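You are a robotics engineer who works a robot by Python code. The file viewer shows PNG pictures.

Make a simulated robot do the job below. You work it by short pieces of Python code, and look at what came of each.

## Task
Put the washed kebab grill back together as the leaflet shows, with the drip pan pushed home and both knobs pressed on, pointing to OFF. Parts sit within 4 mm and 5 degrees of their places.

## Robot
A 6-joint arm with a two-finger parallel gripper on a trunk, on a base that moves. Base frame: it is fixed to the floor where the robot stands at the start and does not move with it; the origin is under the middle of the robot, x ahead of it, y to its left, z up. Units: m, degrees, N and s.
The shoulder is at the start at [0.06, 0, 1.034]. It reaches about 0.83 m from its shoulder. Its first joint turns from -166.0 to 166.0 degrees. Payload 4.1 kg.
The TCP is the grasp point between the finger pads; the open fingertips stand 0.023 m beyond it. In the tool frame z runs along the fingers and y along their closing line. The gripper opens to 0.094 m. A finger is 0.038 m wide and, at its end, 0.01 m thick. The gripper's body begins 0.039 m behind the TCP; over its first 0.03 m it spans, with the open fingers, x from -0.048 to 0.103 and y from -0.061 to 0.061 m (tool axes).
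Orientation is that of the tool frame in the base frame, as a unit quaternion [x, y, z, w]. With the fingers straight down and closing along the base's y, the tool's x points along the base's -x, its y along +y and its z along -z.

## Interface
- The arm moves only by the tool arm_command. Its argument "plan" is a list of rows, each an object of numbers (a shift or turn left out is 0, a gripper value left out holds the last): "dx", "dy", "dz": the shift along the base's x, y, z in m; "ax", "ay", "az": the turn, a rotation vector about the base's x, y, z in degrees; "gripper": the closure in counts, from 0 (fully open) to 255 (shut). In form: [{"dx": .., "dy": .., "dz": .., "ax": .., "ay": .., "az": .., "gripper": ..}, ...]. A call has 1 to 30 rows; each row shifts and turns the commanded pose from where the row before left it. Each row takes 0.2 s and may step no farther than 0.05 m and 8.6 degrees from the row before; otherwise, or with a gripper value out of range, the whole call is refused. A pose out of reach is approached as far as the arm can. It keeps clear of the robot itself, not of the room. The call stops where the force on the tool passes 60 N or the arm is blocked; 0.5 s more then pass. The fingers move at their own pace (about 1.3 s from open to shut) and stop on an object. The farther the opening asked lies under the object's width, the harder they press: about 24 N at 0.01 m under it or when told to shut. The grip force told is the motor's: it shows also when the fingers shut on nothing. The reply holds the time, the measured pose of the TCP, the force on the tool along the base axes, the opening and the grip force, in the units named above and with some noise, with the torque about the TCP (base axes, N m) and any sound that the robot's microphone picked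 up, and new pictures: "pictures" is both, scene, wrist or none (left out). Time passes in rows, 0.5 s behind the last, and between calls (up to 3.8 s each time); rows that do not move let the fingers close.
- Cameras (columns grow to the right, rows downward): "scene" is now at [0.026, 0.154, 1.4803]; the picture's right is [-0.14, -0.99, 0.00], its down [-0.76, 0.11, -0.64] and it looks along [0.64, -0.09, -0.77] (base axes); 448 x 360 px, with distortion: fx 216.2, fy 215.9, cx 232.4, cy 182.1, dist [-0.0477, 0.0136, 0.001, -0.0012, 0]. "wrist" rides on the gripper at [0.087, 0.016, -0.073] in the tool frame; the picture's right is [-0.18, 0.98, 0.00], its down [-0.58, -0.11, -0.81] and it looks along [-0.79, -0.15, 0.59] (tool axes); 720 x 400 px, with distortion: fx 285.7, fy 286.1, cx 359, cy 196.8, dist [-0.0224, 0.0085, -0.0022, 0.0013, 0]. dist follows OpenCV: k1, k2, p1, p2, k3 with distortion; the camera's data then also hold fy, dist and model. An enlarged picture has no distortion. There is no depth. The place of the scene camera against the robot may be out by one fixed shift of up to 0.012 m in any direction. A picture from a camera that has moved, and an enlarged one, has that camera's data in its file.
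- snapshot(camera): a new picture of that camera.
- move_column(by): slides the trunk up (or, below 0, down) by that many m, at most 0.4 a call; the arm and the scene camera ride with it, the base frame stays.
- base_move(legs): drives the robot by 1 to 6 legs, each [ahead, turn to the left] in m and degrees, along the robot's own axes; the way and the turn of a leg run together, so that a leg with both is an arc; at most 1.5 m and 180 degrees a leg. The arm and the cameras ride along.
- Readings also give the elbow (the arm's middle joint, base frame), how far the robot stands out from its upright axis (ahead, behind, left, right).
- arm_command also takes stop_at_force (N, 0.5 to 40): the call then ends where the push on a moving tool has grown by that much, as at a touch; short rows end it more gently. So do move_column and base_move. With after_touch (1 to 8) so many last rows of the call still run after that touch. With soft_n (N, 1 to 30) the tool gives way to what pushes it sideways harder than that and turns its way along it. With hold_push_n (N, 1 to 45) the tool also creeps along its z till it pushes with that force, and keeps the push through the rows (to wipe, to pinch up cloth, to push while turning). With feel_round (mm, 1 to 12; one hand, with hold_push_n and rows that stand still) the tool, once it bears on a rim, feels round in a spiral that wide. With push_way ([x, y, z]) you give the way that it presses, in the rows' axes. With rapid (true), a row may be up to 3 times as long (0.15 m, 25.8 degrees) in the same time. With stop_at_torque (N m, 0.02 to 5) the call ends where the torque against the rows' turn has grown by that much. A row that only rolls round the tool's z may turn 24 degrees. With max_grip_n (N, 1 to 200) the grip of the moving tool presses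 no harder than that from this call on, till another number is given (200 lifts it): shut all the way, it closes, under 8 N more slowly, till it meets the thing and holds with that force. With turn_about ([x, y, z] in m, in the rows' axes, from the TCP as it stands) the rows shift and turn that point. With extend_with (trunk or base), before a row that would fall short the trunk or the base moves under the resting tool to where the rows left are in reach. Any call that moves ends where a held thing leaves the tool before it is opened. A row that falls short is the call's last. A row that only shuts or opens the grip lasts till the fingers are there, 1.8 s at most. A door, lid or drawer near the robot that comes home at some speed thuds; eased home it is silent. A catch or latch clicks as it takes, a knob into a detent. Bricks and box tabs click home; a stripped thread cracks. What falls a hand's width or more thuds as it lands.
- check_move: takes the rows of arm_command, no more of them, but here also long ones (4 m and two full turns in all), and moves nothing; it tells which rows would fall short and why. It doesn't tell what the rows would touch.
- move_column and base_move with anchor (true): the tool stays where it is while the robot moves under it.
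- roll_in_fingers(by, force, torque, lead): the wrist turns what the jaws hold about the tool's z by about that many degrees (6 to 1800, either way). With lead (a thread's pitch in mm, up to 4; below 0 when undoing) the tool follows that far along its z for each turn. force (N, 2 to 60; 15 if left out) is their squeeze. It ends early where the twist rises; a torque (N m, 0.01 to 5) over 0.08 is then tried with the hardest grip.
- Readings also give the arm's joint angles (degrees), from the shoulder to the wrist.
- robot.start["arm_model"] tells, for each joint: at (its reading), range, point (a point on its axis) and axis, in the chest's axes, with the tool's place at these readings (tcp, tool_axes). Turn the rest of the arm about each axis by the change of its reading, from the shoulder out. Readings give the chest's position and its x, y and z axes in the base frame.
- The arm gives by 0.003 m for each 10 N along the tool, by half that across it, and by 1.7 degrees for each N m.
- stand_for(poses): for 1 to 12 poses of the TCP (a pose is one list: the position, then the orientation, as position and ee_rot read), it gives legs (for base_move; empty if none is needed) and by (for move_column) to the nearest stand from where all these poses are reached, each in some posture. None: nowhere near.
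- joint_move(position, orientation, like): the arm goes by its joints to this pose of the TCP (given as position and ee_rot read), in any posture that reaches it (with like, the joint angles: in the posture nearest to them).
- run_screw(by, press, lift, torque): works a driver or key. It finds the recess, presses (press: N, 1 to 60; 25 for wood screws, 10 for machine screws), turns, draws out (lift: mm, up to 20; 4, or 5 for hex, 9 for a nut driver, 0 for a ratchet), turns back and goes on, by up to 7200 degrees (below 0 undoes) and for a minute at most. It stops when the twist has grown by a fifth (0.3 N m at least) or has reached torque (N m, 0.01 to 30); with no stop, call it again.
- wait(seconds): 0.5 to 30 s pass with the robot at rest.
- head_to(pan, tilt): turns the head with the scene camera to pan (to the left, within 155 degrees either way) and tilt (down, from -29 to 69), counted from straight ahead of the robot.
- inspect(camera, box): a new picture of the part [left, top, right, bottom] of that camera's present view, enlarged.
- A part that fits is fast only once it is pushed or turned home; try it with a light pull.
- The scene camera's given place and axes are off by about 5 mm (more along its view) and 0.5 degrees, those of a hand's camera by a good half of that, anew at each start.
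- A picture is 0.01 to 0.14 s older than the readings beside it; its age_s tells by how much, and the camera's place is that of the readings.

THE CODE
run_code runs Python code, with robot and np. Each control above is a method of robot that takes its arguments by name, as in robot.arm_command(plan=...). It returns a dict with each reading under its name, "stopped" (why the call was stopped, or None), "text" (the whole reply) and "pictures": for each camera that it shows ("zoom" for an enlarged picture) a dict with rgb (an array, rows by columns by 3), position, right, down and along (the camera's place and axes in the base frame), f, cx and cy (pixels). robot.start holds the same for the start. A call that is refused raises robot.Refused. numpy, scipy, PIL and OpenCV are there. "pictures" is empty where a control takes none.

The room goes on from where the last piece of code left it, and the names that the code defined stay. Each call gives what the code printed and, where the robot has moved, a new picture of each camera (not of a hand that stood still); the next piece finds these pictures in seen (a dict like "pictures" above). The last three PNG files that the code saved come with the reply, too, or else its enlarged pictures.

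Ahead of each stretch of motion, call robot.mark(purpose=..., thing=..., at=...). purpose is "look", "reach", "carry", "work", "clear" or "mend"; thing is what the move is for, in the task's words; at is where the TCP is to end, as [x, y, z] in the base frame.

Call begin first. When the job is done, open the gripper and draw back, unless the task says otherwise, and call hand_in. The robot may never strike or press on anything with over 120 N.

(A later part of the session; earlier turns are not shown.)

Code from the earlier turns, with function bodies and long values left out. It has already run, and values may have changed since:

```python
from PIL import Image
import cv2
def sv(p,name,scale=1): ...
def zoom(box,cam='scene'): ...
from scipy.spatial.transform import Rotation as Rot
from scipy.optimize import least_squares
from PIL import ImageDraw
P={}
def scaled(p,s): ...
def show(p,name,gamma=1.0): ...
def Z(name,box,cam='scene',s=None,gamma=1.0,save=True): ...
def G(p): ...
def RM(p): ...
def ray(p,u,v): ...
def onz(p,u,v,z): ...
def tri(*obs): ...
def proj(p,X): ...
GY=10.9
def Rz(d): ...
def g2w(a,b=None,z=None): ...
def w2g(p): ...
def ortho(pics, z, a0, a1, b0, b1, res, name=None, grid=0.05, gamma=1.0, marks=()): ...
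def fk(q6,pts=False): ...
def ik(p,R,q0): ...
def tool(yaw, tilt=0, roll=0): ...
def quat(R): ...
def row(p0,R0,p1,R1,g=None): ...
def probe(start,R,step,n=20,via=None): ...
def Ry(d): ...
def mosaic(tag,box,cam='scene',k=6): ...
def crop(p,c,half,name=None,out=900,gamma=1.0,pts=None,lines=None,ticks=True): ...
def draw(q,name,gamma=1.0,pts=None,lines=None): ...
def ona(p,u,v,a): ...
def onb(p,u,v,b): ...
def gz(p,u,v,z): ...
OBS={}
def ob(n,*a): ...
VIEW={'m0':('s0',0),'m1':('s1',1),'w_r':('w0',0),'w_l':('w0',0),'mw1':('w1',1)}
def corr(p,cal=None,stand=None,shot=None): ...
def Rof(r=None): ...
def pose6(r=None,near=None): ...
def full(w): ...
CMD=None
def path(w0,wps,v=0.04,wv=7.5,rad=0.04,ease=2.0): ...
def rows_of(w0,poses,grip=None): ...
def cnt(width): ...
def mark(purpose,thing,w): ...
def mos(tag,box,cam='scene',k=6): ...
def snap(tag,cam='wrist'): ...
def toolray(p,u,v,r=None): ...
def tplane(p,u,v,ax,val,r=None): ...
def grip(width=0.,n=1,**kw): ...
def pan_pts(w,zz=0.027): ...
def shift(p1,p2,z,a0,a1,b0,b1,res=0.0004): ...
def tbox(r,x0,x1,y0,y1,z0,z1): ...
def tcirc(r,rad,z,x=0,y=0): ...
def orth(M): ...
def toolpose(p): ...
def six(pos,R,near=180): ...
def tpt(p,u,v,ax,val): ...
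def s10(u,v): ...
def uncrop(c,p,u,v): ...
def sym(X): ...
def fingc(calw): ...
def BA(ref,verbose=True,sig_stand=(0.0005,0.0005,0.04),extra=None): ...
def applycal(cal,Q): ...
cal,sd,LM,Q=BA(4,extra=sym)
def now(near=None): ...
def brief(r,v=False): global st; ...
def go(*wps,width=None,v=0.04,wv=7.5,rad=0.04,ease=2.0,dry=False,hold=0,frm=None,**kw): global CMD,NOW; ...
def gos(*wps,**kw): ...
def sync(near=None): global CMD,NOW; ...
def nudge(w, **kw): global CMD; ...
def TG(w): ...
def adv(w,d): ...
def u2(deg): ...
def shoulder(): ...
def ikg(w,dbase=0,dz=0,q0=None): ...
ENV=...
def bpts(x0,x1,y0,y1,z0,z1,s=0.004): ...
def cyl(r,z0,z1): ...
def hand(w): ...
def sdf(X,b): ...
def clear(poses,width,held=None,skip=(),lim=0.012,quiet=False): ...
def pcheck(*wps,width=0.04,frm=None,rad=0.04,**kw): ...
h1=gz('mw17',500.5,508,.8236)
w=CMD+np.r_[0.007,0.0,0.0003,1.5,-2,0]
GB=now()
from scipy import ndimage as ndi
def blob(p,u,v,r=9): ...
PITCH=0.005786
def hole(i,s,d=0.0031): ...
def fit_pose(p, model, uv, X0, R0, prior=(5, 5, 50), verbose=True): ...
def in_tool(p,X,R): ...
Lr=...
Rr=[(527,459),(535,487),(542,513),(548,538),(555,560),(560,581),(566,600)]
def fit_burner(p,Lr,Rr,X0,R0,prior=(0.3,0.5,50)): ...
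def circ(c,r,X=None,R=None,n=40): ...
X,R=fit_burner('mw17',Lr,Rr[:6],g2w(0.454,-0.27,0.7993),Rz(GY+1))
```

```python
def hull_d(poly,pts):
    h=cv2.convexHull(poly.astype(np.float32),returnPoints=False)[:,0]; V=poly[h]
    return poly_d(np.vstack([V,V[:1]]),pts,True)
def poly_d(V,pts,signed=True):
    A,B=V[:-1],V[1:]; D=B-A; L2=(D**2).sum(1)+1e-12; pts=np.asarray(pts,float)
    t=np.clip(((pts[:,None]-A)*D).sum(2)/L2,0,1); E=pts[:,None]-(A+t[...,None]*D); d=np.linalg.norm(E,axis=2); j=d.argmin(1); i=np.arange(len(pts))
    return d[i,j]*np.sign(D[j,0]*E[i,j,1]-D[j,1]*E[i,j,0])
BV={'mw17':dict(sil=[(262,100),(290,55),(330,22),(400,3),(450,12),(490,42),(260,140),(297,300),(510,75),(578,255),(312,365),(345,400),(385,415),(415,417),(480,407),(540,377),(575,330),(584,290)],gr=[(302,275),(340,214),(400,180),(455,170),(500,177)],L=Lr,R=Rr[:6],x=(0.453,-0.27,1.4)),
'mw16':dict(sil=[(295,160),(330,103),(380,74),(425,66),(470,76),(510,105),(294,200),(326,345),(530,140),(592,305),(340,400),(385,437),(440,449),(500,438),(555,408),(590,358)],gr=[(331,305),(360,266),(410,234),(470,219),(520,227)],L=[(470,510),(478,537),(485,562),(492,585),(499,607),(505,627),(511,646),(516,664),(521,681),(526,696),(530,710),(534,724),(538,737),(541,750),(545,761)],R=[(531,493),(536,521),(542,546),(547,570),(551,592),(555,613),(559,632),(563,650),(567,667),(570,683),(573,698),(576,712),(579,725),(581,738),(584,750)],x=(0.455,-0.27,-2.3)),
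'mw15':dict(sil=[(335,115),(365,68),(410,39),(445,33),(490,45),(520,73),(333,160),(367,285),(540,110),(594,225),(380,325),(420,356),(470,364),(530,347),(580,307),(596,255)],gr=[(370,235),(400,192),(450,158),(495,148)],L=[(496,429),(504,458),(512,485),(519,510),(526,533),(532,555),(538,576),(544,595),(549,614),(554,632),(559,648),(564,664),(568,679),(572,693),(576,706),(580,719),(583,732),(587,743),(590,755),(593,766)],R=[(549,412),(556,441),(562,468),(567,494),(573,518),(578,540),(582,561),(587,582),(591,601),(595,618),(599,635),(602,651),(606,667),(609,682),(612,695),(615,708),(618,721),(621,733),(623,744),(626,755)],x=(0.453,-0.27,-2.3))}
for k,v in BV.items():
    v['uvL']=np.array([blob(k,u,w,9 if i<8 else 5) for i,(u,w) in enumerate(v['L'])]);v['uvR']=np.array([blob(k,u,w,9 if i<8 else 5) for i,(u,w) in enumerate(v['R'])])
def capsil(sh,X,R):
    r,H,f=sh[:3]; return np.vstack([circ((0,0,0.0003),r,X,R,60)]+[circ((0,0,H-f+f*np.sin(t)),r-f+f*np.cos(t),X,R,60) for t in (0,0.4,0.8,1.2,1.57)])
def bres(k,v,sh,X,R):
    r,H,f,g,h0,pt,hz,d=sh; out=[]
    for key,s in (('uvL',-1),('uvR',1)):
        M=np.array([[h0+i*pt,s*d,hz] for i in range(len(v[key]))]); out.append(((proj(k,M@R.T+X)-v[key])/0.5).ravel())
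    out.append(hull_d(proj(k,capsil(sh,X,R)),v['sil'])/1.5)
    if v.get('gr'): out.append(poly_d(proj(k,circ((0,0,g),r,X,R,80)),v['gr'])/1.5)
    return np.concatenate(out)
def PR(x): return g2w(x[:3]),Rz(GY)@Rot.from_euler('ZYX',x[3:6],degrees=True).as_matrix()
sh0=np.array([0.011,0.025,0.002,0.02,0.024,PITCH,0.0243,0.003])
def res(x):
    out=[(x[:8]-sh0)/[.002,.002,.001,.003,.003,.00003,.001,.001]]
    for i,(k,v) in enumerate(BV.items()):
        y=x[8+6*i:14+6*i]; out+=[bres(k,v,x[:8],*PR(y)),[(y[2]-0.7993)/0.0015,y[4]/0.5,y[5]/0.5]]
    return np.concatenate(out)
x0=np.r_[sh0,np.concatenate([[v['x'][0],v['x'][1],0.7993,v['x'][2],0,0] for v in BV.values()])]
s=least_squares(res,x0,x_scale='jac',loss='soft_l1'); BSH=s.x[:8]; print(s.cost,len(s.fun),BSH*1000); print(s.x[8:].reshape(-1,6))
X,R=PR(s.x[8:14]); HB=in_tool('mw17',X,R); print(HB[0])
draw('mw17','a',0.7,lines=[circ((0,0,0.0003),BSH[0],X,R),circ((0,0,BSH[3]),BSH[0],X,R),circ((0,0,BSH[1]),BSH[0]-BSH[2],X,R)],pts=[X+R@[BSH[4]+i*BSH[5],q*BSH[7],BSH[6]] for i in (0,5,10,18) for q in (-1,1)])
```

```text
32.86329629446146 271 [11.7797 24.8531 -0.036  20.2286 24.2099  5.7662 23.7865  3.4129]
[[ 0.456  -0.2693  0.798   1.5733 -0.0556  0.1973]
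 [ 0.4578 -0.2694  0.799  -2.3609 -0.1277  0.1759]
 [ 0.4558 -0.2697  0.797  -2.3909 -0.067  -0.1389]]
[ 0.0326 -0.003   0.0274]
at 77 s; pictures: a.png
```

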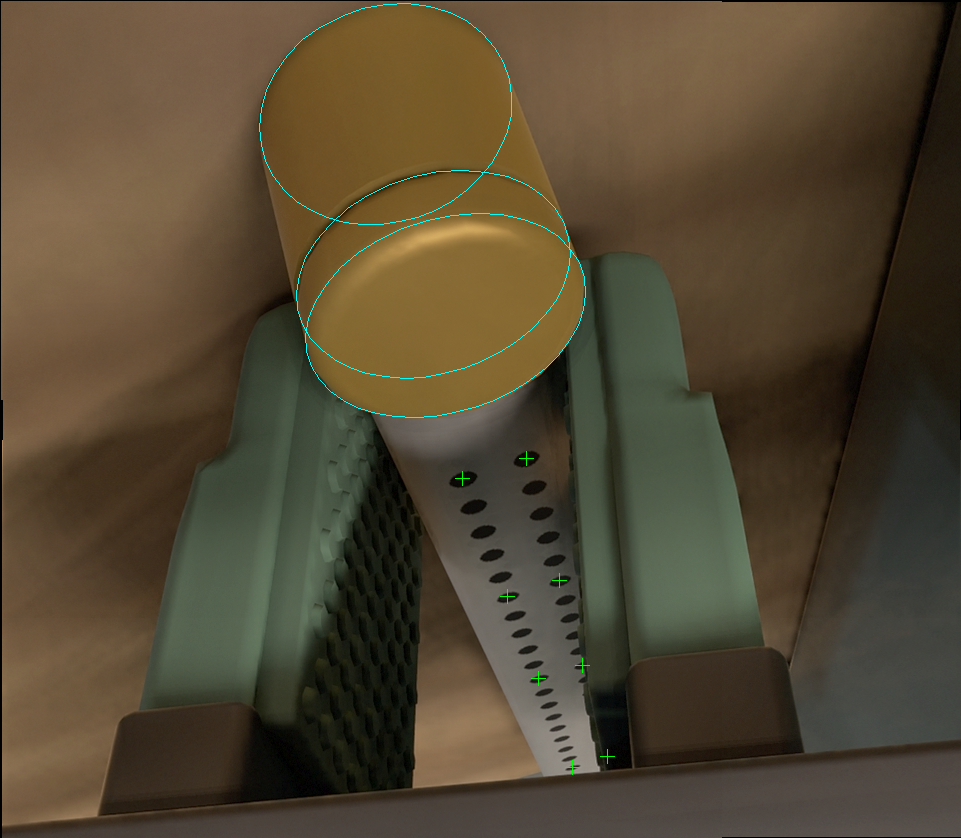

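```python
def for_part(Xg,yaw,H,near=180,pitch=0,roll=0):
    Rp=Rz(GY)@Rot.from_euler('ZYX',[yaw,pitch,roll],degrees=True).as_matrix(); Rt=Rp@H[1].T
    return six(g2w(np.array(Xg,float))-Rt@H[0],Rt,near)
def part_at(p,H):
    t,Rt=toolpose(p); X=t+Rt@H[0]; R=Rt@H[1]; return np.r_[w2g(X),Rot.from_matrix(Rz(-GY)@R).as_euler('ZYX',degrees=True)]
def heldpts(H,*boxes): return np.vstack([bpts(*b,s=0.006) for b in boxes])@H[1].T+H[0]
BURN=[(-.012,.012,-.012,.012,0,.025),(0,.156,-.011,.011,.003,.025),(.156,.181,-.011,.011,0,.003)]
# nipples from two head views
c2=crop('m2',g2w(0.12,-0.08,0.87),70,None,800)
print('nipple R on b=-0.0825',onb(c2,404,305,-0.0825),'at z .868',gz(c2,404,305,0.868),gz('m1',1195,534,0.868),gz('m1',943,564,0.868))
SEAT=for_part((0.1213,-0.0822,0.856),-0.2,HB); print(SEAT,ikg(SEAT,-0.07))
sync(180)
up=adv(CMD,-0.035); up[0]-=0.006
over=SEAT+[0.07,0,0.095,0,0,0]
wp=[up,np.r_[0.37,-0.31,0.93,SEAT[3:]],np.r_[0.235,-0.25,0.995,SEAT[3:]],over]
pcheck(*wp,width=0.021,held=heldpts(HB,*BURN),rad=0.05)
mark('carry','burner',SEAT)
gos(*wp,v=0.035,rad=0.05,hold=2)
mos('mw18',[240,40,480,250],'wrist',4); draw('mw18','a',0.7)
```

```text
nipple R on b=-0.0825 [ 0.1259 -0.0825  0.8594] at z .868 [ 0.1224 -0.0811  0.868 ] [ 0.1227 -0.0823  0.868 ] [0.1232 0.0781 0.868 ]
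[  0.1475  -0.0862   0.8895 177.267  -11.8352 -11.9892] (array([  0.7915,  36.0971, 128.8271,  76.5429,  11.8686, -74.1084]), np.float64(1.0173796013537906e-13))
clearance mm: [('held', 'table', np.float64(6.0), [0.479, -0.274, 0.839]), ('body', 'standtop', np.float64(6.1), [0.479, -0.274, 0.839]), ('finger', 'table', np.float64(9.4), [0.479, -0.274, 0.839])]
18 rows; every row is in reach
t 81.1 | F [-0.5, 0.0, -2.3] T [-0.04, 0.04, 0.03] open 0.0212 grip 23.9 | base [-0.2177 -0.1204] h 0.4 z 1.1438 q [0.6, 19.3, 130.4, 31.9, 21.2, -27.7]
   >> mean force: [-0.1, 0.05, -1.54]
   >> stops so far: 1, the hardest at 68 N
   at [  0.2187  -0.0862   0.9849 177.3422 -11.6402 -11.4793] err mm [ 1.3 -0.   0.4]
at 81 s; pictures: scene, wrist, a.png
```

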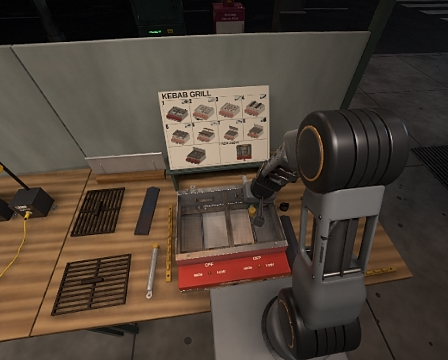

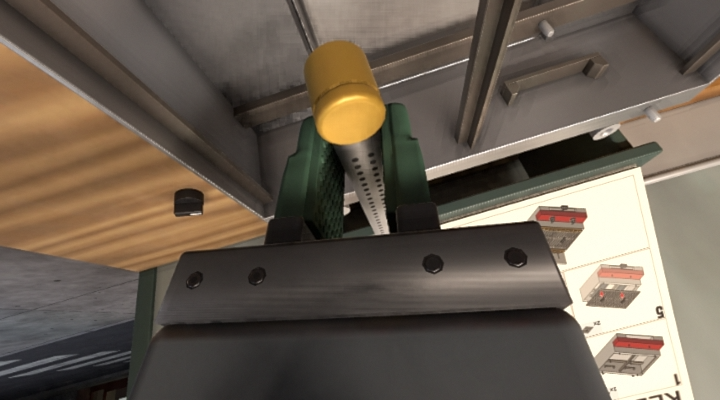

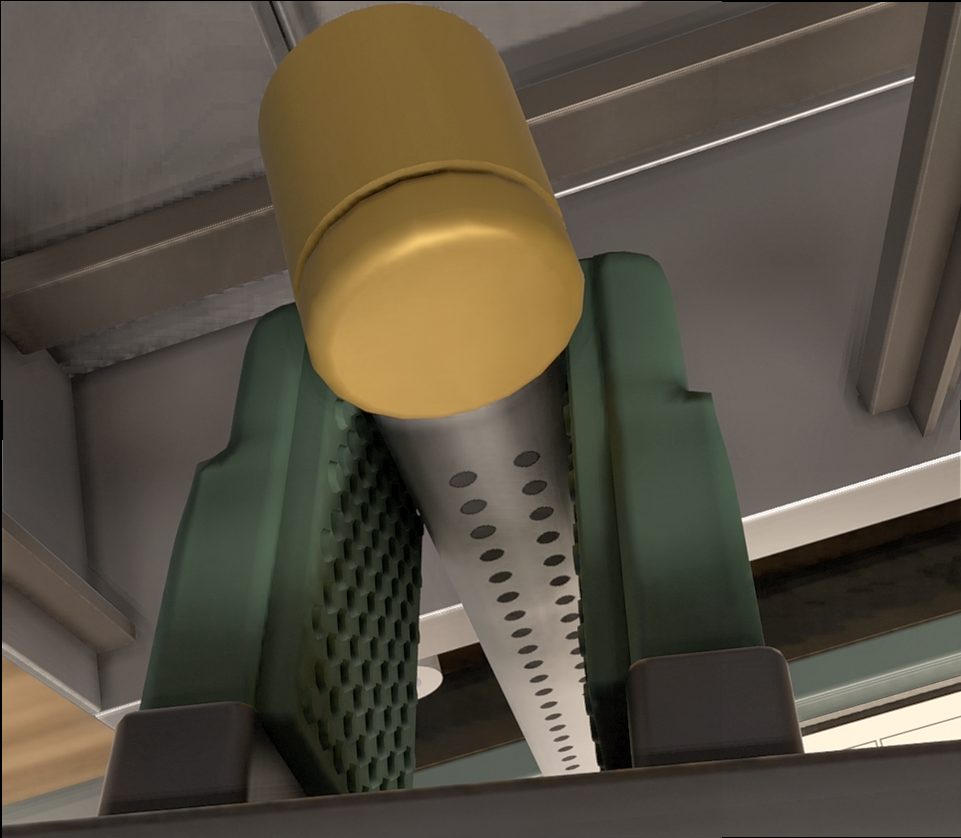

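```python
mos('mw18b',[420,0,720,160],'wrist',4)
print([ikg(SEAT+[0,0,dz,0,0,0],-0.10)[0].round(0) for dz in (0,0.03,0.09)])
brief(robot.base_move(legs=[[-0.10,0]])); sync(180)
mos('m14',[170,140,320,290]); mos('mw19',[100,0,720,240],'wrist',3)
hov=SEAT+[0.001,0,0.028,0,0,0]
wp=[SEAT+[0.002,0,0.085,0,0,0],hov]
pcheck(*wp,width=0.021,held=heldpts(HB,*BURN),rad=0.02)
gos(*wp,v=0.02,rad=0.02)
mos('m15',[170,140,320,290]); mos('mw20',[100,0,720,240],'wrist',3)
NIP={'R':np.array([0.1222,-0.0822,0.868]),'L':np.array([0.1226,0.0776,0.868])}
pa=part_at('mw20',HB); print(pa); X,R=PR(pa)
mk=[g2w(NIP['R']),g2w(NIP['L']),LM['bpinR'],LM['bpinL']]
draw('mw20','a',0.7,pts=mk); crop('m15',g2w(0.21,-0.06,0.88),170,'b',1000,0.7,pts=mk+[X+R@[0.17,0,0.003]])
```

```text
[array([  1.,  38., 123.,  61.,  13., -58.]), array([  1.,  33., 124.,  48.,  16., -45.]), array([  1.,  23., 125.,  31.,  23., -27.])]
t 82.7 | F [0.2, -0.8, -0.9] T [-0.04, 0.04, -0.02] open 0.0212 grip 23.9 | base [-0.3155 -0.1201] h 0.3 z 1.1442 q [0.5, 19.2, 130.7, 32.4, 20.8, -28.2]
   >> stops so far: 1, the hardest at 68 N
clearance mm: [('held', 'brFR', np.float64(8.3), [0.148, -0.086, 0.917]), ('held', 'brBR', np.float64(8.3), [0.149, -0.086, 0.94])]
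7 rows; every row is in reach
t 84.3 | F [1.0, 0.8, -1.8] T [-0.04, 0.08, 0.0] open 0.0212 grip 23.6 | base [-0.3153 -0.1201] h 0.3 z 1.1442 q [0.6, 33.6, 124.0, 49.2, 15.2, -45.8]
   >> stops so far: 1, the hardest at 68 N
   at [  0.1487  -0.086    0.9167 177.2434 -11.8535 -11.9351] err mm [ 0.2  0.2 -0.8]
[ 0.1225 -0.0821  0.8832 -0.2347 -0.016  -0.0538]
at 84 s; pictures: scene, wrist, a.png, b.png
```

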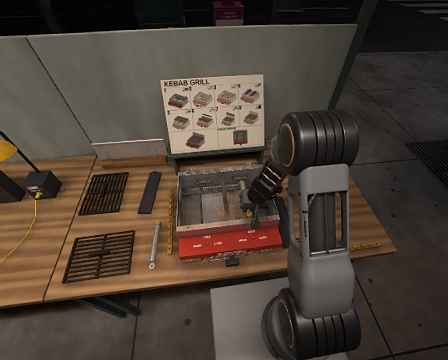

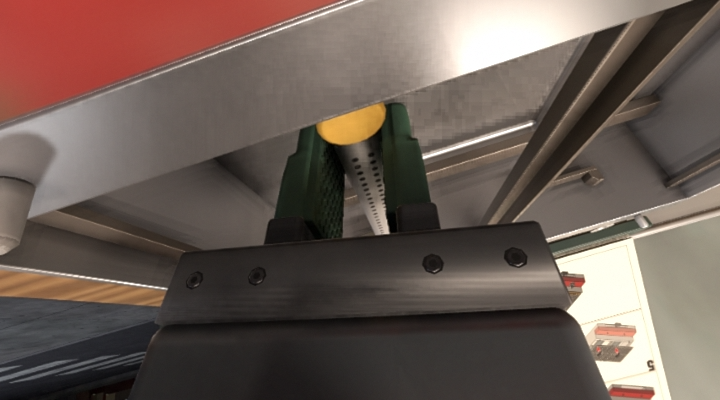

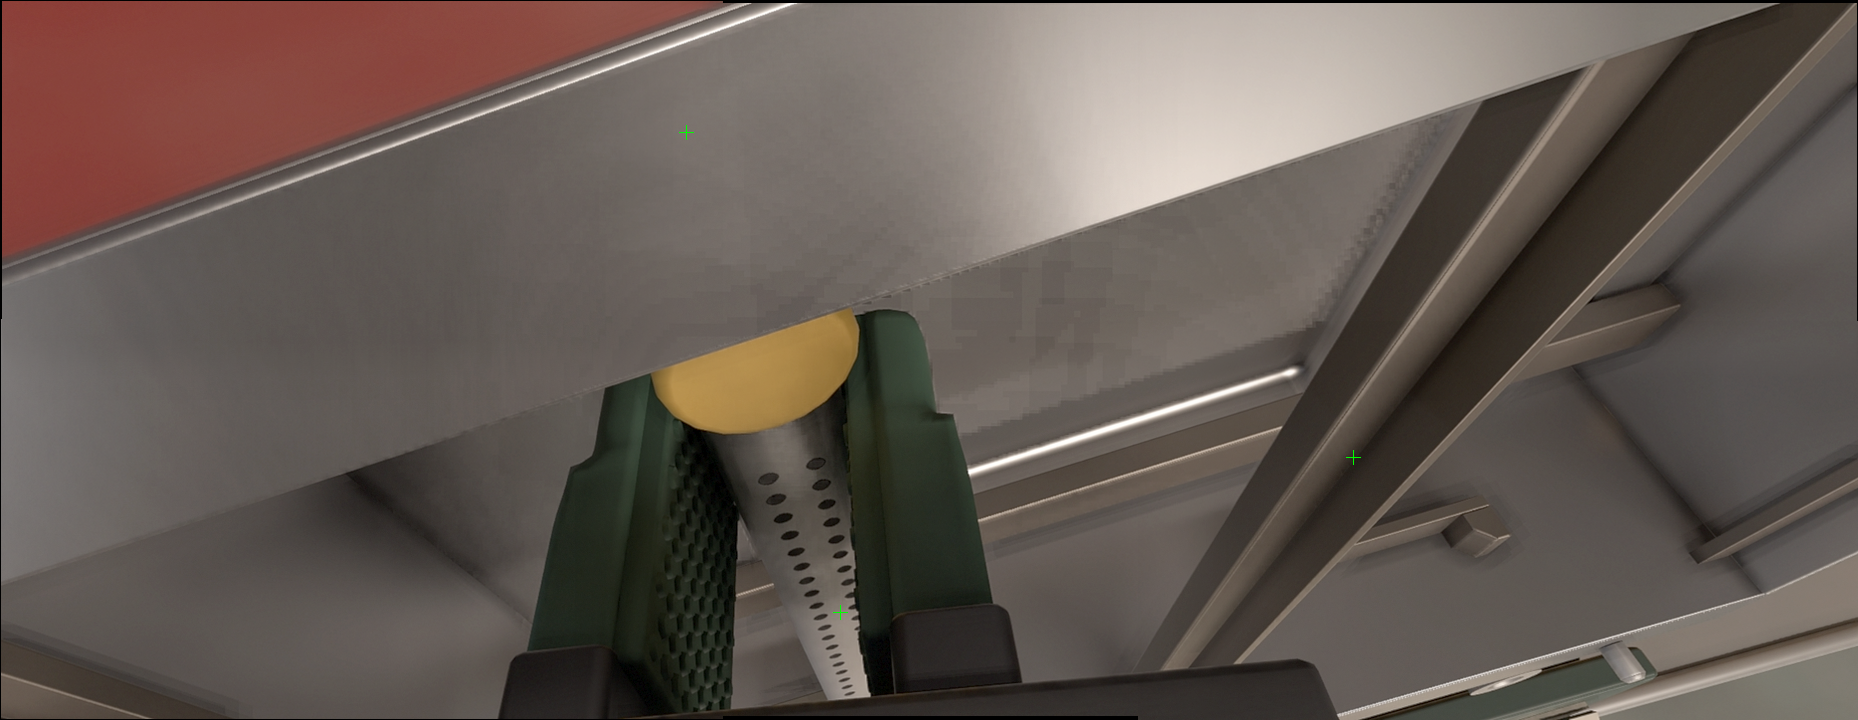

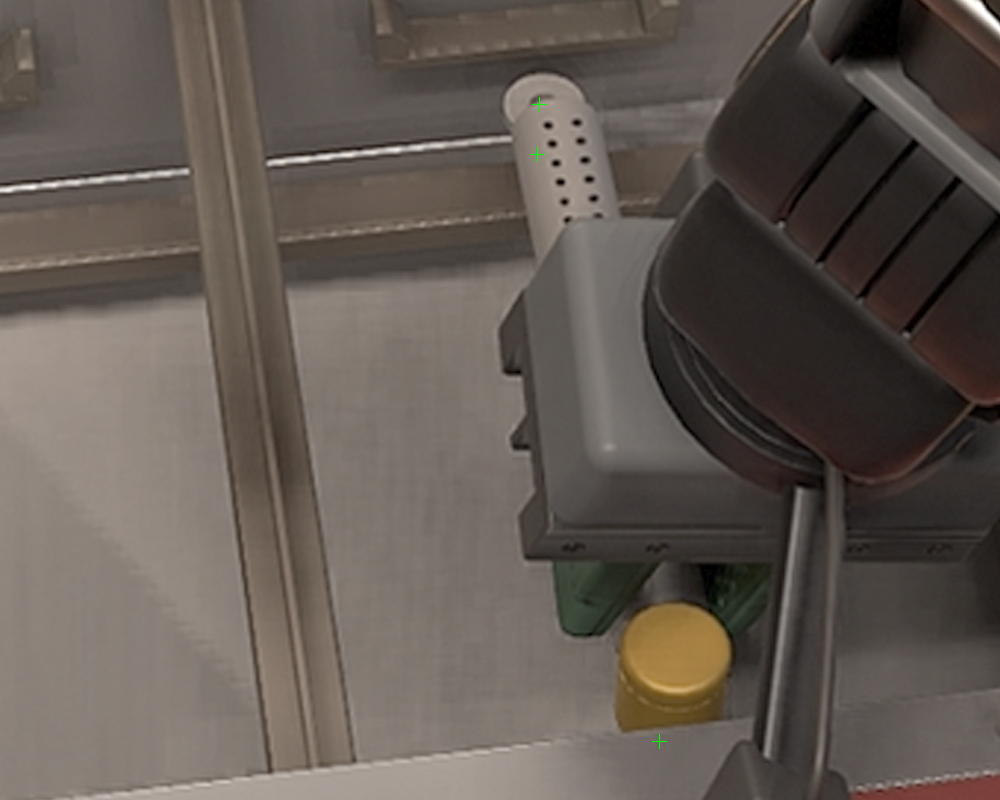

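```python
def sheet(items,name,gamma=0.7,size=440,cols=3):
    ims=[]
    for i,(p,c,half,pts,lines) in enumerate(items):
        q=crop(p,c,(half,half),None,size); P['_%d'%i]=q; draw(q,'/tmp/_t',gamma,pts,lines); im=Image.open('/tmp/_t.png').copy(); ImageDraw.Draw(im).text((3,3),str(i),fill=(255,255,0)); ims.append(im)
    n=len(ims); cols=min(cols,n); S=Image.new('RGB',(size*cols,size*((n+cols-1)//cols)))
    for i,im in enumerate(ims): S.paste(im,((i%cols)*size,(i//cols)*size))
    S.save(name+'.png'); P['_sheet']=(size,cols)
def sp(u,v):
    size,cols=P['_sheet']; i=int(v//size)*cols+int(u//size); return P['_%d'%i],u%size,v%size
def bmodel(X,R): return [circ((0,0,BSH[1]),BSH[0],X,R),circ((0.17,0,0.002),0.011,X,R),circ((0.17,0,0.002),0.004,X,R)],[X+R@[BSH[4]+i*0.005786,q*BSH[7],BSH[6]] for i in (17,21) for q in (-1,1)]
L,pts=bmodel(X,R)
sheet([('m15',X+R@[0.16,0,0.012],28,pts,L),('m15',X+R@[0,0,0.02],28,pts,L),('m15',LM['bpinL'],20,[LM['bpinL']],None),('m15',LM['sockR'],30,[LM['pinBR'],LM['sockR']],None),('m15',LM['stemL'],20,[LM['stemL']],None),('m15',LM['pinFL'],20,[LM['pinFL']],None)],'a')
```

```text
at 84 s; pictures: _t.png, a.png
```

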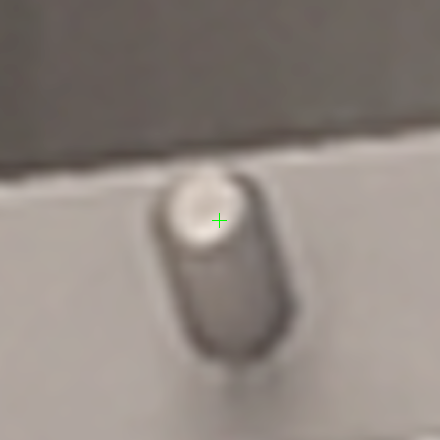

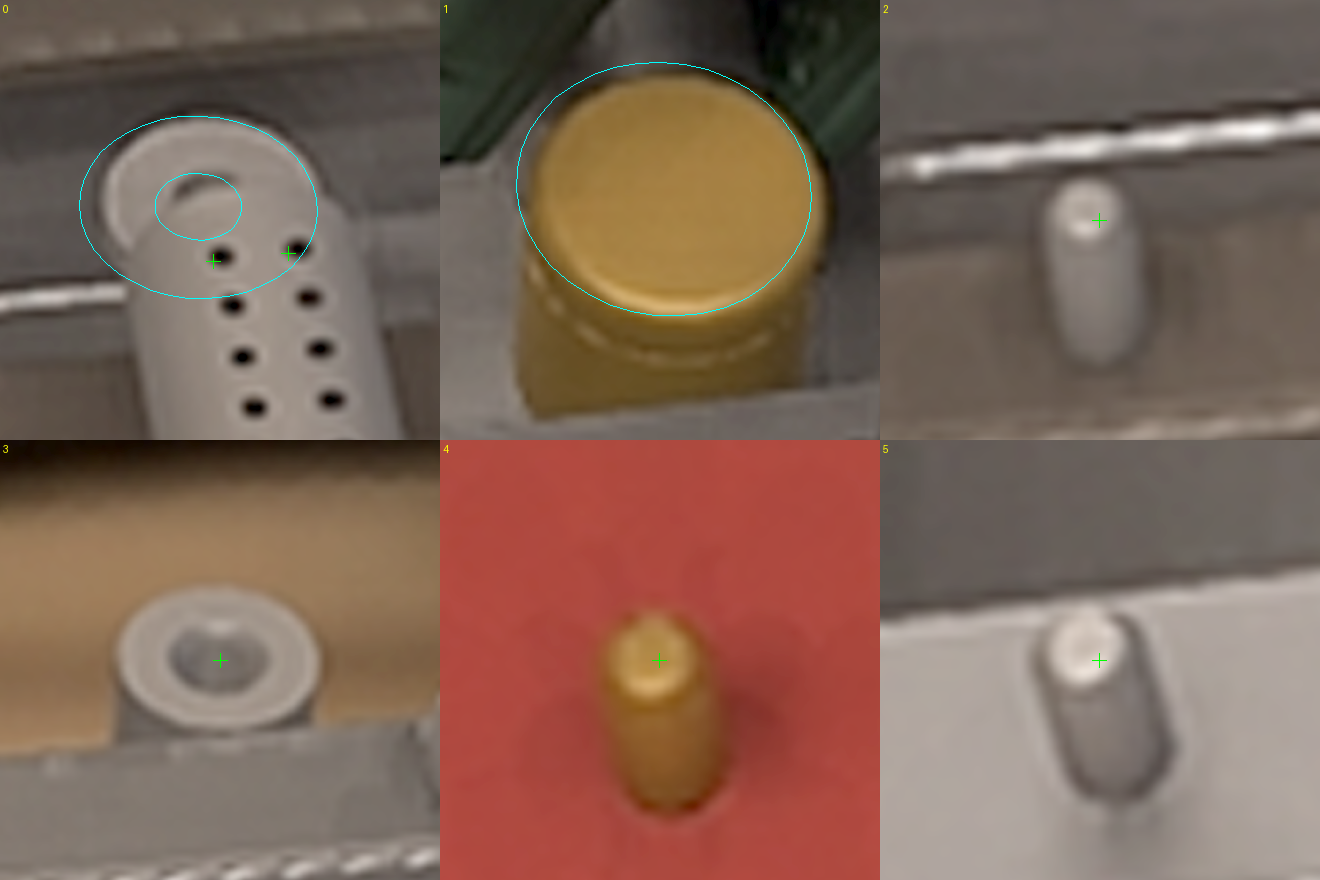

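```python
def draw_im(q,gamma=1.0,pts=None,lines=None):
    q=G(q);a=q['rgb']
    if gamma!=1: a=(255*(a/255.)**gamma).astype(np.uint8)
    im=Image.fromarray(a); d=ImageDraw.Draw(im)
    for X in (pts if pts is not None else []):
        u,v=proj(q,X); d.line([(u-7,v),(u+7,v)],fill=(0,255,0));d.line([(u,v-7),(u,v+7)],fill=(0,255,0))
    for L in (lines if lines is not None else []): d.line([tuple(x) for x in proj(q,np.array(L))],fill=(0,255,255))
    return im
SH={}
def sheet(items,name,gamma=0.7,size=440,cols=3):
    ims=[];qs=[]
    for i,(p,c,half,pts,lines) in enumerate(items):
        q=crop(p,c,(half,half),None,size); qs.append((q,p)); im=draw_im(q,gamma,pts,lines); ImageDraw.Draw(im).text((3,3),str(i)+' '+(p if isinstance(p,str) else ''),fill=(255,255,0)); ims.append(im)
    n=len(ims); cols=min(cols,n); S=Image.new('RGB',(size*cols,size*((n+cols-1)//cols)))
    for i,im in enumerate(ims): S.paste(im,((i%cols)*size,(i//cols)*size))
    S.save(name+'.png'); SH[name]=(size,cols,qs)
def sp(name,u,v):
    size,cols,qs=SH[name]; q,p=qs[int(v//size)*cols+int(u//size)]; return uncrop(q,p,u%size,v%size)
LM['nipR']=g2w(NIP['R']);LM['nipL']=g2w(NIP['L'])
KEY=['sockL','sockR','pinBL','pinBR','bpinL','bpinR','nipL','nipR','pinFL','pinFR','stemL','stemR']
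def keysheet(views,name,size=200):
    it=[]
    for p in views:
        for n in KEY:
            dep=(LM[n]-P[p]['position'])@P[p]['along']; it.append((p,LM[n],(0.012 if 'sock' in n else 0.007)*P[p]['f']/dep,None,None))
    sheet(it,name,0.8,size,6)
keysheet(['m0','m1'],'a',250);keysheet(['m10','m14'],'b',250);keysheet(['mw1','m3'],'c',250)
```

```text
at 84 s; pictures: a.png, b.png, c.png
```

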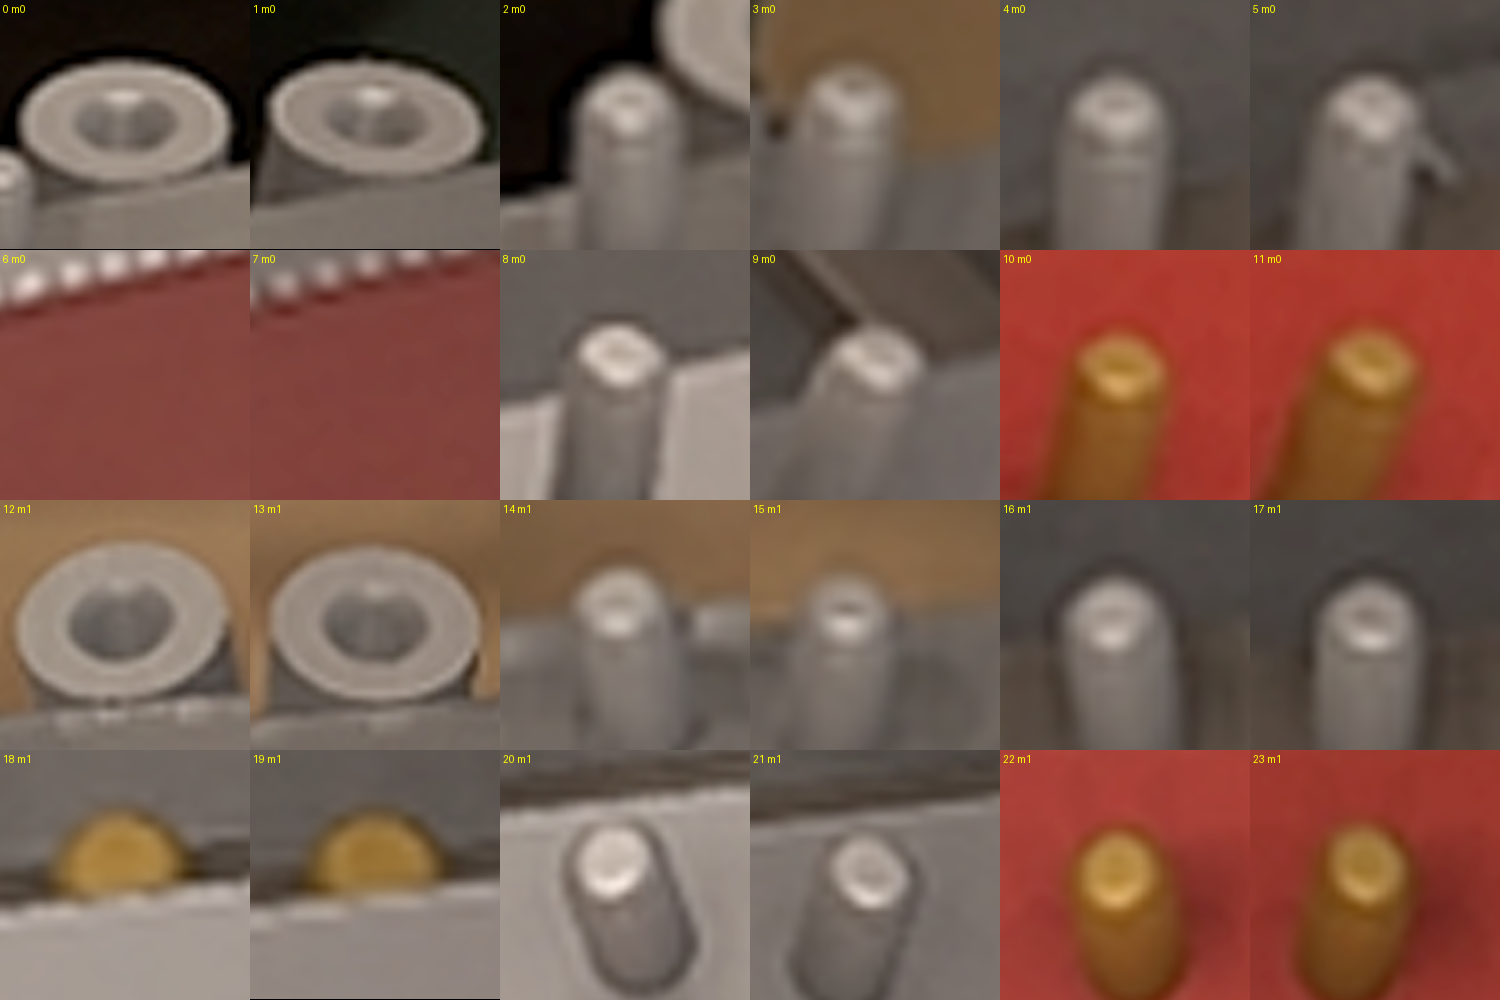

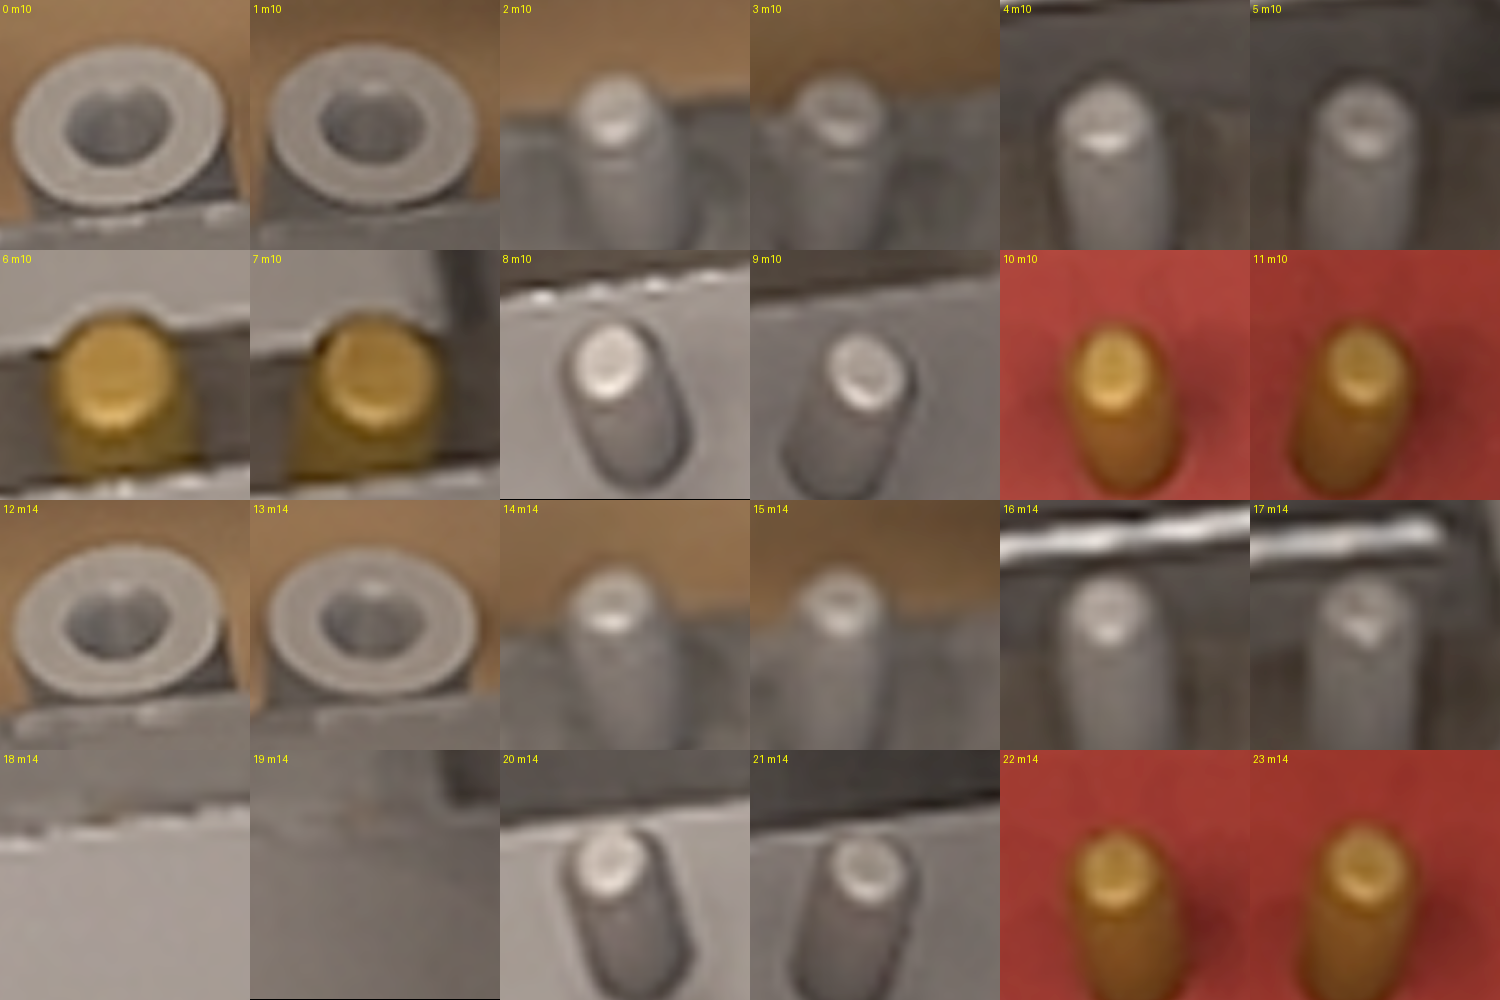

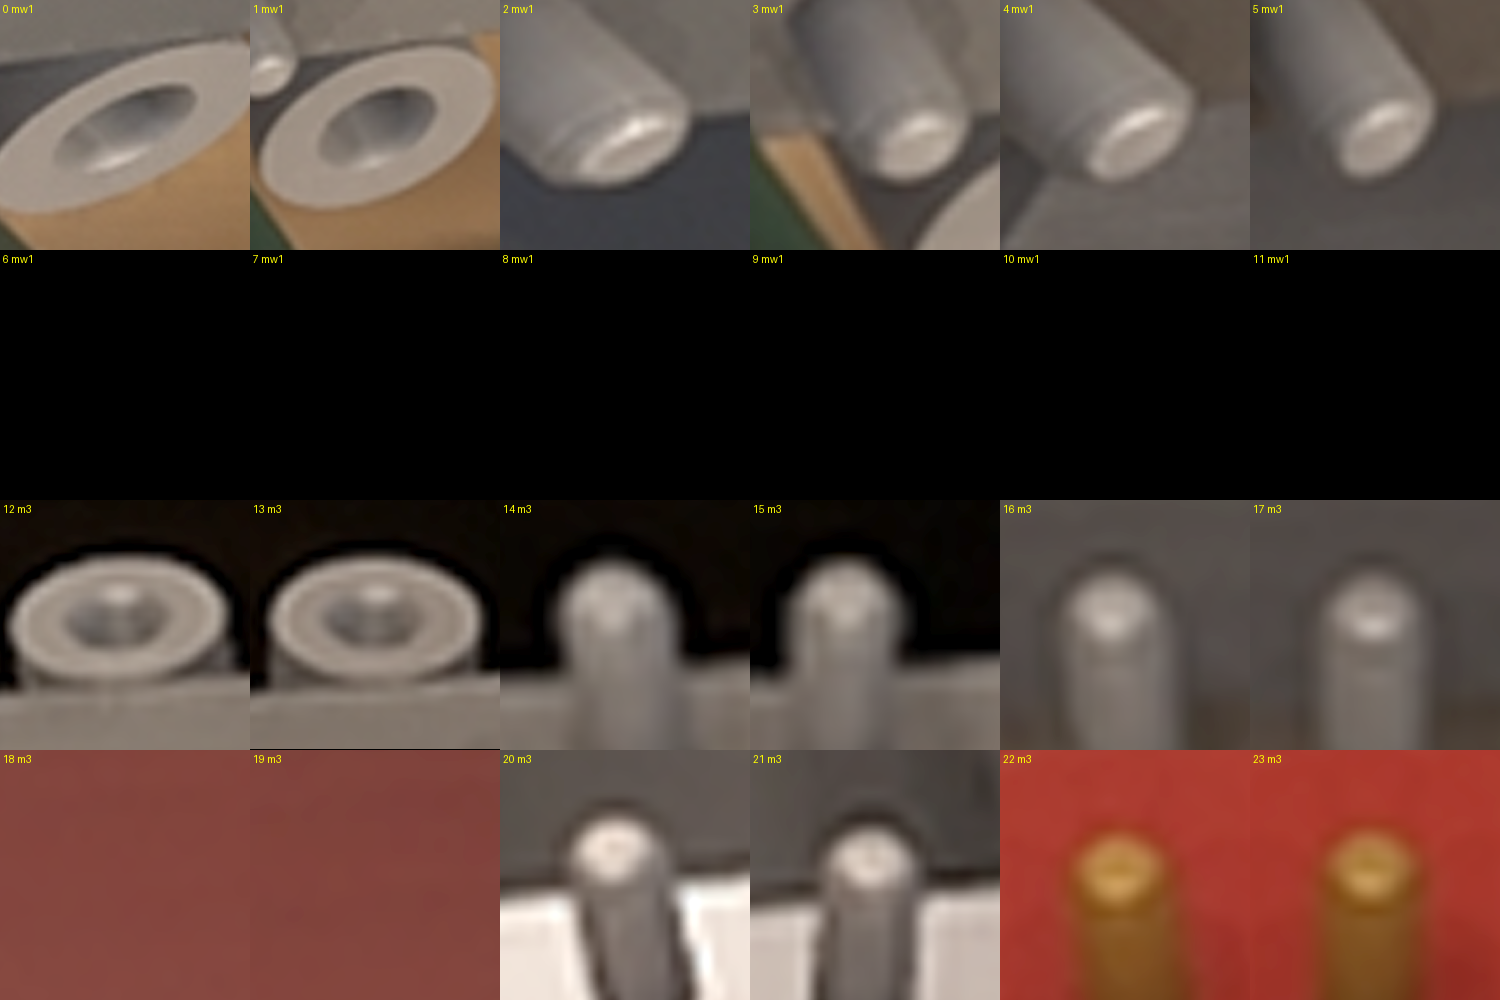

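```python
def reads(name,vals):
    for i,uv in enumerate(vals):
        if uv: ob(KEY[i%12],sp(name,*uv))
reads('a',[(126,120),(376,117),(628,103),(853,96),(1116,106),(1373,105),None,None,(621,354),(880,359),(1121,366),(1372,361),
 (122,621),(375,623),(618,605),(846,610),(1113,614),(1370,616),None,None,(614,860),(870,872),(1116,872),(1366,865)])
reads('b',[(118,125),(372,125),(615,111),(841,111),(1106,118),(1365,121),(116,373),(378,370),(610,361),(866,371),(1113,369),(1364,366),
 (118,621),(372,622),(613,602),(842,603),(1109,611),(1366,611),None,None,(610,861),(867,870),(1115,871),(1365,865)])
reads('c',[(125,129),(378,127),(628,147),(914,146),(1138,143),(1382,141),None,None,None,None,None,None,
 (118,618),(376,619),(611,598),(846,596),(1111,608),(1373,607),None,None,(614,850),(871,858),(1118,868),(1371,864)])
ob('nipR',uncrop(c2,'m2',404,305))
VIEW.update({'m10':('s10',4),'m14':('s14',5),'m2':('s2',2)})
def sym(X):
    g={n:w2g(x) for n,x in X.items()}
    r=[g[a][2]-g[b][2] for a,b in (('sockL','sockR'),('pinFL','pinFR'),('pinBL','pinBR'),('pinFL','pinBL'),('stemL','stemR'),('bpinL','bpinR'),('railB1','railB2'),('railA1','railA2'),('railA1','railB1'),('hB1','hB2'),('rimFL','rimFR'),('rimFL','rimBL'),('rimBR','rimBL'))]
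    return np.array(r)/0.0003
OBS['nipR'].pop('m2'); keep={n:OBS.pop(n) for n in ('nipL','nipR')}
cal,sd,LM,Q=BA(4,extra=sym); applycal(cal,Q)
for n in KEY:
    if n in LM: print(n,w2g(LM[n]))
for n,b in (('nipL','bpinL'),('nipR','bpinR')):
    u,v=keep[n]['m10']; print(n,[gz('m10',u,v,z) for z in (0.866,0.868,0.870)],ona('m10',u,v,w2g(LM[b])[0]-0.17))
```

```text
cost 42.42088288092627 
scene [-0.0059 -0.0024 -0.0029 -0.0792  0.3047 -0.2079] [0.0012 0.001  0.0028 0.0605 0.0642 0.0624] 
wrist [-0.     -0.0009  0.0009 -0.0533 -0.1204 -0.0068] [0.0005 0.0007 0.0028 0.0575 0.0576 0.0611] fing [-0.     -0.0001]
{'m0': 0.44, 'm1': 0.33, 'w_r': 0.37, 'w_l': 0.6, 'mw1': 0.17, 'm3': 0.25, 'mw10': 0.14, 'mw11': 0.08, 'mw2': 0.23, 'm10': 0.12, 'm14': 0.09}
m0 [('rimFR', [0.3, -1.2]), ('tentB_FR', [-1.4, 0.8])]
m1 [('capB', [-0.1, 1.3])]
w_l [('pinFL', [0.6, 1.9])]
sockL [0.3537 0.1171 0.9329]
sockR [ 0.3532 -0.1226  0.9328]
pinBL [0.3338 0.1373 0.944 ]
pinBR [ 0.3333 -0.1425  0.944 ]
bpinL [0.2917 0.0774 0.8683]
bpinR [ 0.2913 -0.0824  0.8683]
pinFL [0.0797 0.1377 0.944 ]
pinFR [ 0.0793 -0.142   0.944 ]
stemL [0.0325 0.0779 0.8955]
stemR [ 0.0319 -0.0818  0.8955]
nipL [array([0.1234, 0.0779, 0.866 ]), array([0.1225, 0.0778, 0.868 ]), array([0.1217, 0.0777, 0.87  ])] [0.1217 0.0777 0.87  ]
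nipR [array([ 0.1232, -0.0829,  0.866 ]), array([ 0.1223, -0.0826,  0.868 ]), array([ 0.1214, -0.0823,  0.87  ])] [ 0.1213 -0.0822  0.8704]
at 84 s; pictures: none, as the robot has not moved
```

```python
NIP={'R':np.array([0.1214,-0.0822,0.869]),'L':np.array([0.1217,0.0777,0.869])}
LM['nipR']=g2w(NIP['R']);LM['nipL']=g2w(NIP['L'])
def cq(p,c,half,size=440): return crop(p,c,(half,half),None,size)
q0=cq('m15',X+R@[0.16,0,0.012],28);q1=cq('m15',X+R@[0,0,0.02],28)
z0=pa[2]
print('eye',gz(q0,209,203,z0+0.002),'cap',gz(q1,241,196,z0+0.025),'last holes',gz(q0,260,253,z0+0.0238))
mark('carry','burner',SEAT)
d=np.array([-0.0007,0.0011,0])
w1=CMD+np.r_[d,0,0,0]+[0,0,-0.008,0,0,0]; w2=w1+[0,0,-0.022,0,0,0]
go(w1,w2,v=0.003,rad=0.002,ease=0,stop_at_force=4)
mos('m16',[200,150,300,240]); snap('w')
pa=part_at('w',HB); print(pa); X,R=PR(pa); L,pts=bmodel(X,R)
sheet([('m16',X+R@[0.16,0,0.012],35,[LM['bpinR']],None),('m16',X+R@[0,0,0.02],35,None,L)],'a',size=500)
```

```text
eye [ 0.2929 -0.0838  0.8852] cap [ 0.1215 -0.0832  0.9082] last holes [ 0.2687 -0.0835  0.907 ]
t 87.2 | F [0.8, -0.1, 0.4] T [-0.02, 0.11, 0.03] open 0.0212 grip 24.1 | base [-0.3153 -0.1201] h 0.3 z 1.1442 q [0.4, 38.2, 123.1, 61.6, 13.0, -58.4]
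   >> stops so far: 1, the hardest at 68 N
   >> stopped in row 11: the force on the tool changed by as much as was asked; the commanded pose now lies on the row's line, as far along as the tool got
   at [  0.1471  -0.084    0.8901 177.238  -11.965  -11.9058] err mm [-0.6  1.1  2.6]
[ 0.121  -0.0801  0.8565 -0.246  -0.1261 -0.0872]
at 87 s; pictures: scene, wrist, a.png
```

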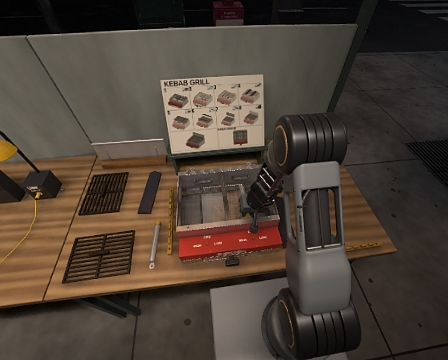

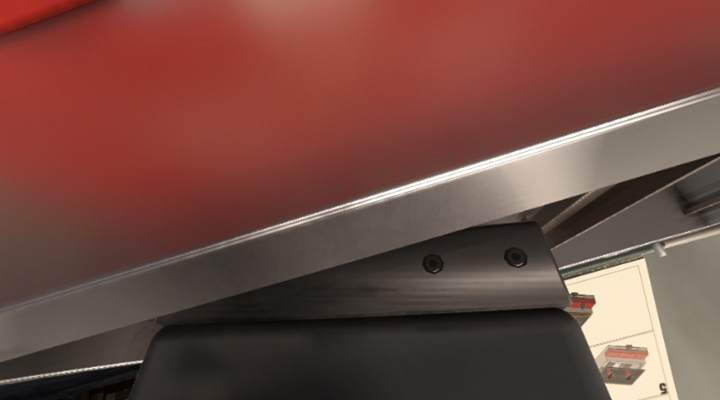

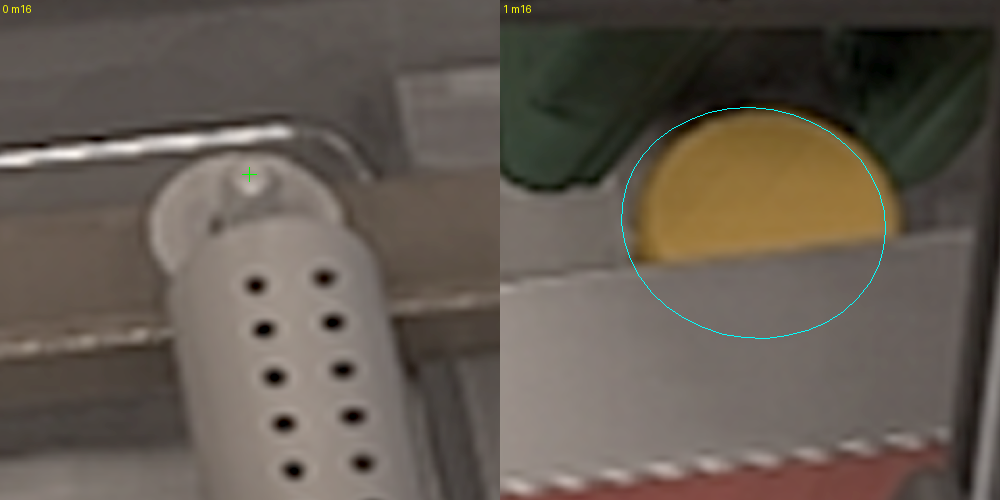

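```python
ENV['burnR']=(0.11,0.30,-0.094,-0.070,0.856,0.881)
capA=np.array([0.1828,0.2771,0.]); hdA=np.degrees(np.arctan2(0.2887-0.2771,0.0132-0.1828)); print(hdA)
AG=np.r_[capA+0.06*u2(hdA)+[0,0,0.826],hdA,0,0]
mark('clear','burner',CMD+[0,0,0.1,0,0,0])
grip(0.031)
mark('reach','burner',AG)
wp=[CMD+[0.003,-0.004,0.04,0,0,0],np.r_[0.16,-0.08,0.995,177,-6,-6],np.r_[AG[0],0.24,0.995,AG[3:]],AG+[0,0,0.10,0,0,0],AG+[0,0,0.04,0,0,0]]
pcheck(*wp,width=0.034)
gos(*wp,width=lambda u:0.031+0.009*min(1,max(0,u*4-1)),rad=0.04)
mos('mw21',[240,0,480,250],'wrist',4); mos('m17',[170,140,320,290])
draw('mw21','a',0.7,pts=[g2w(capA+[0,0,0.8243])]); crop('m17',g2w(0.21,-0.06,0.88),170,'b',1000,0.7)
```

```text
176.0872785931795
t 87.8 | F [0.2, -0.2, 0.6] T [-0.02, 0.02, -0.01] open 0.0313 grip 0.1 | base [-0.3153 -0.1201] h 0.3 z 1.1443 q [0.4, 38.2, 123.1, 61.7, 13.0, -58.4]
   >> mean force: [-0.13, -0.25, -0.43]
   >> stops so far: 1, the hardest at 68 N
clearance mm: [('finger', 'burnR', np.float64(2.1), [0.148, -0.085, 0.898]), ('finger', 'barF', np.float64(10.6), [0.148, -0.085, 0.898]), ('cam', 'frontwall', np.float64(10.7), [0.148, -0.085, 0.898])]
16 rows; every row is in reach
t 91.3 | F [1.1, 0.1, -1.0] T [0.02, -0.02, 0.0] open 0.0406 grip 0.1 | base [-0.3153 -0.1201] h 0.3 z 1.1443 q [-46.1, 61.2, 75.3, 0.4, 43.3, 49.9]
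   >> stops so far: 1, the hardest at 68 N
   at [  0.1237   0.2811   0.866  176.2813   0.0824  -0.3171] err mm [ 0.8 -0.1 -0. ]
at 91 s; pictures: scene, wrist, a.png, b.png
```

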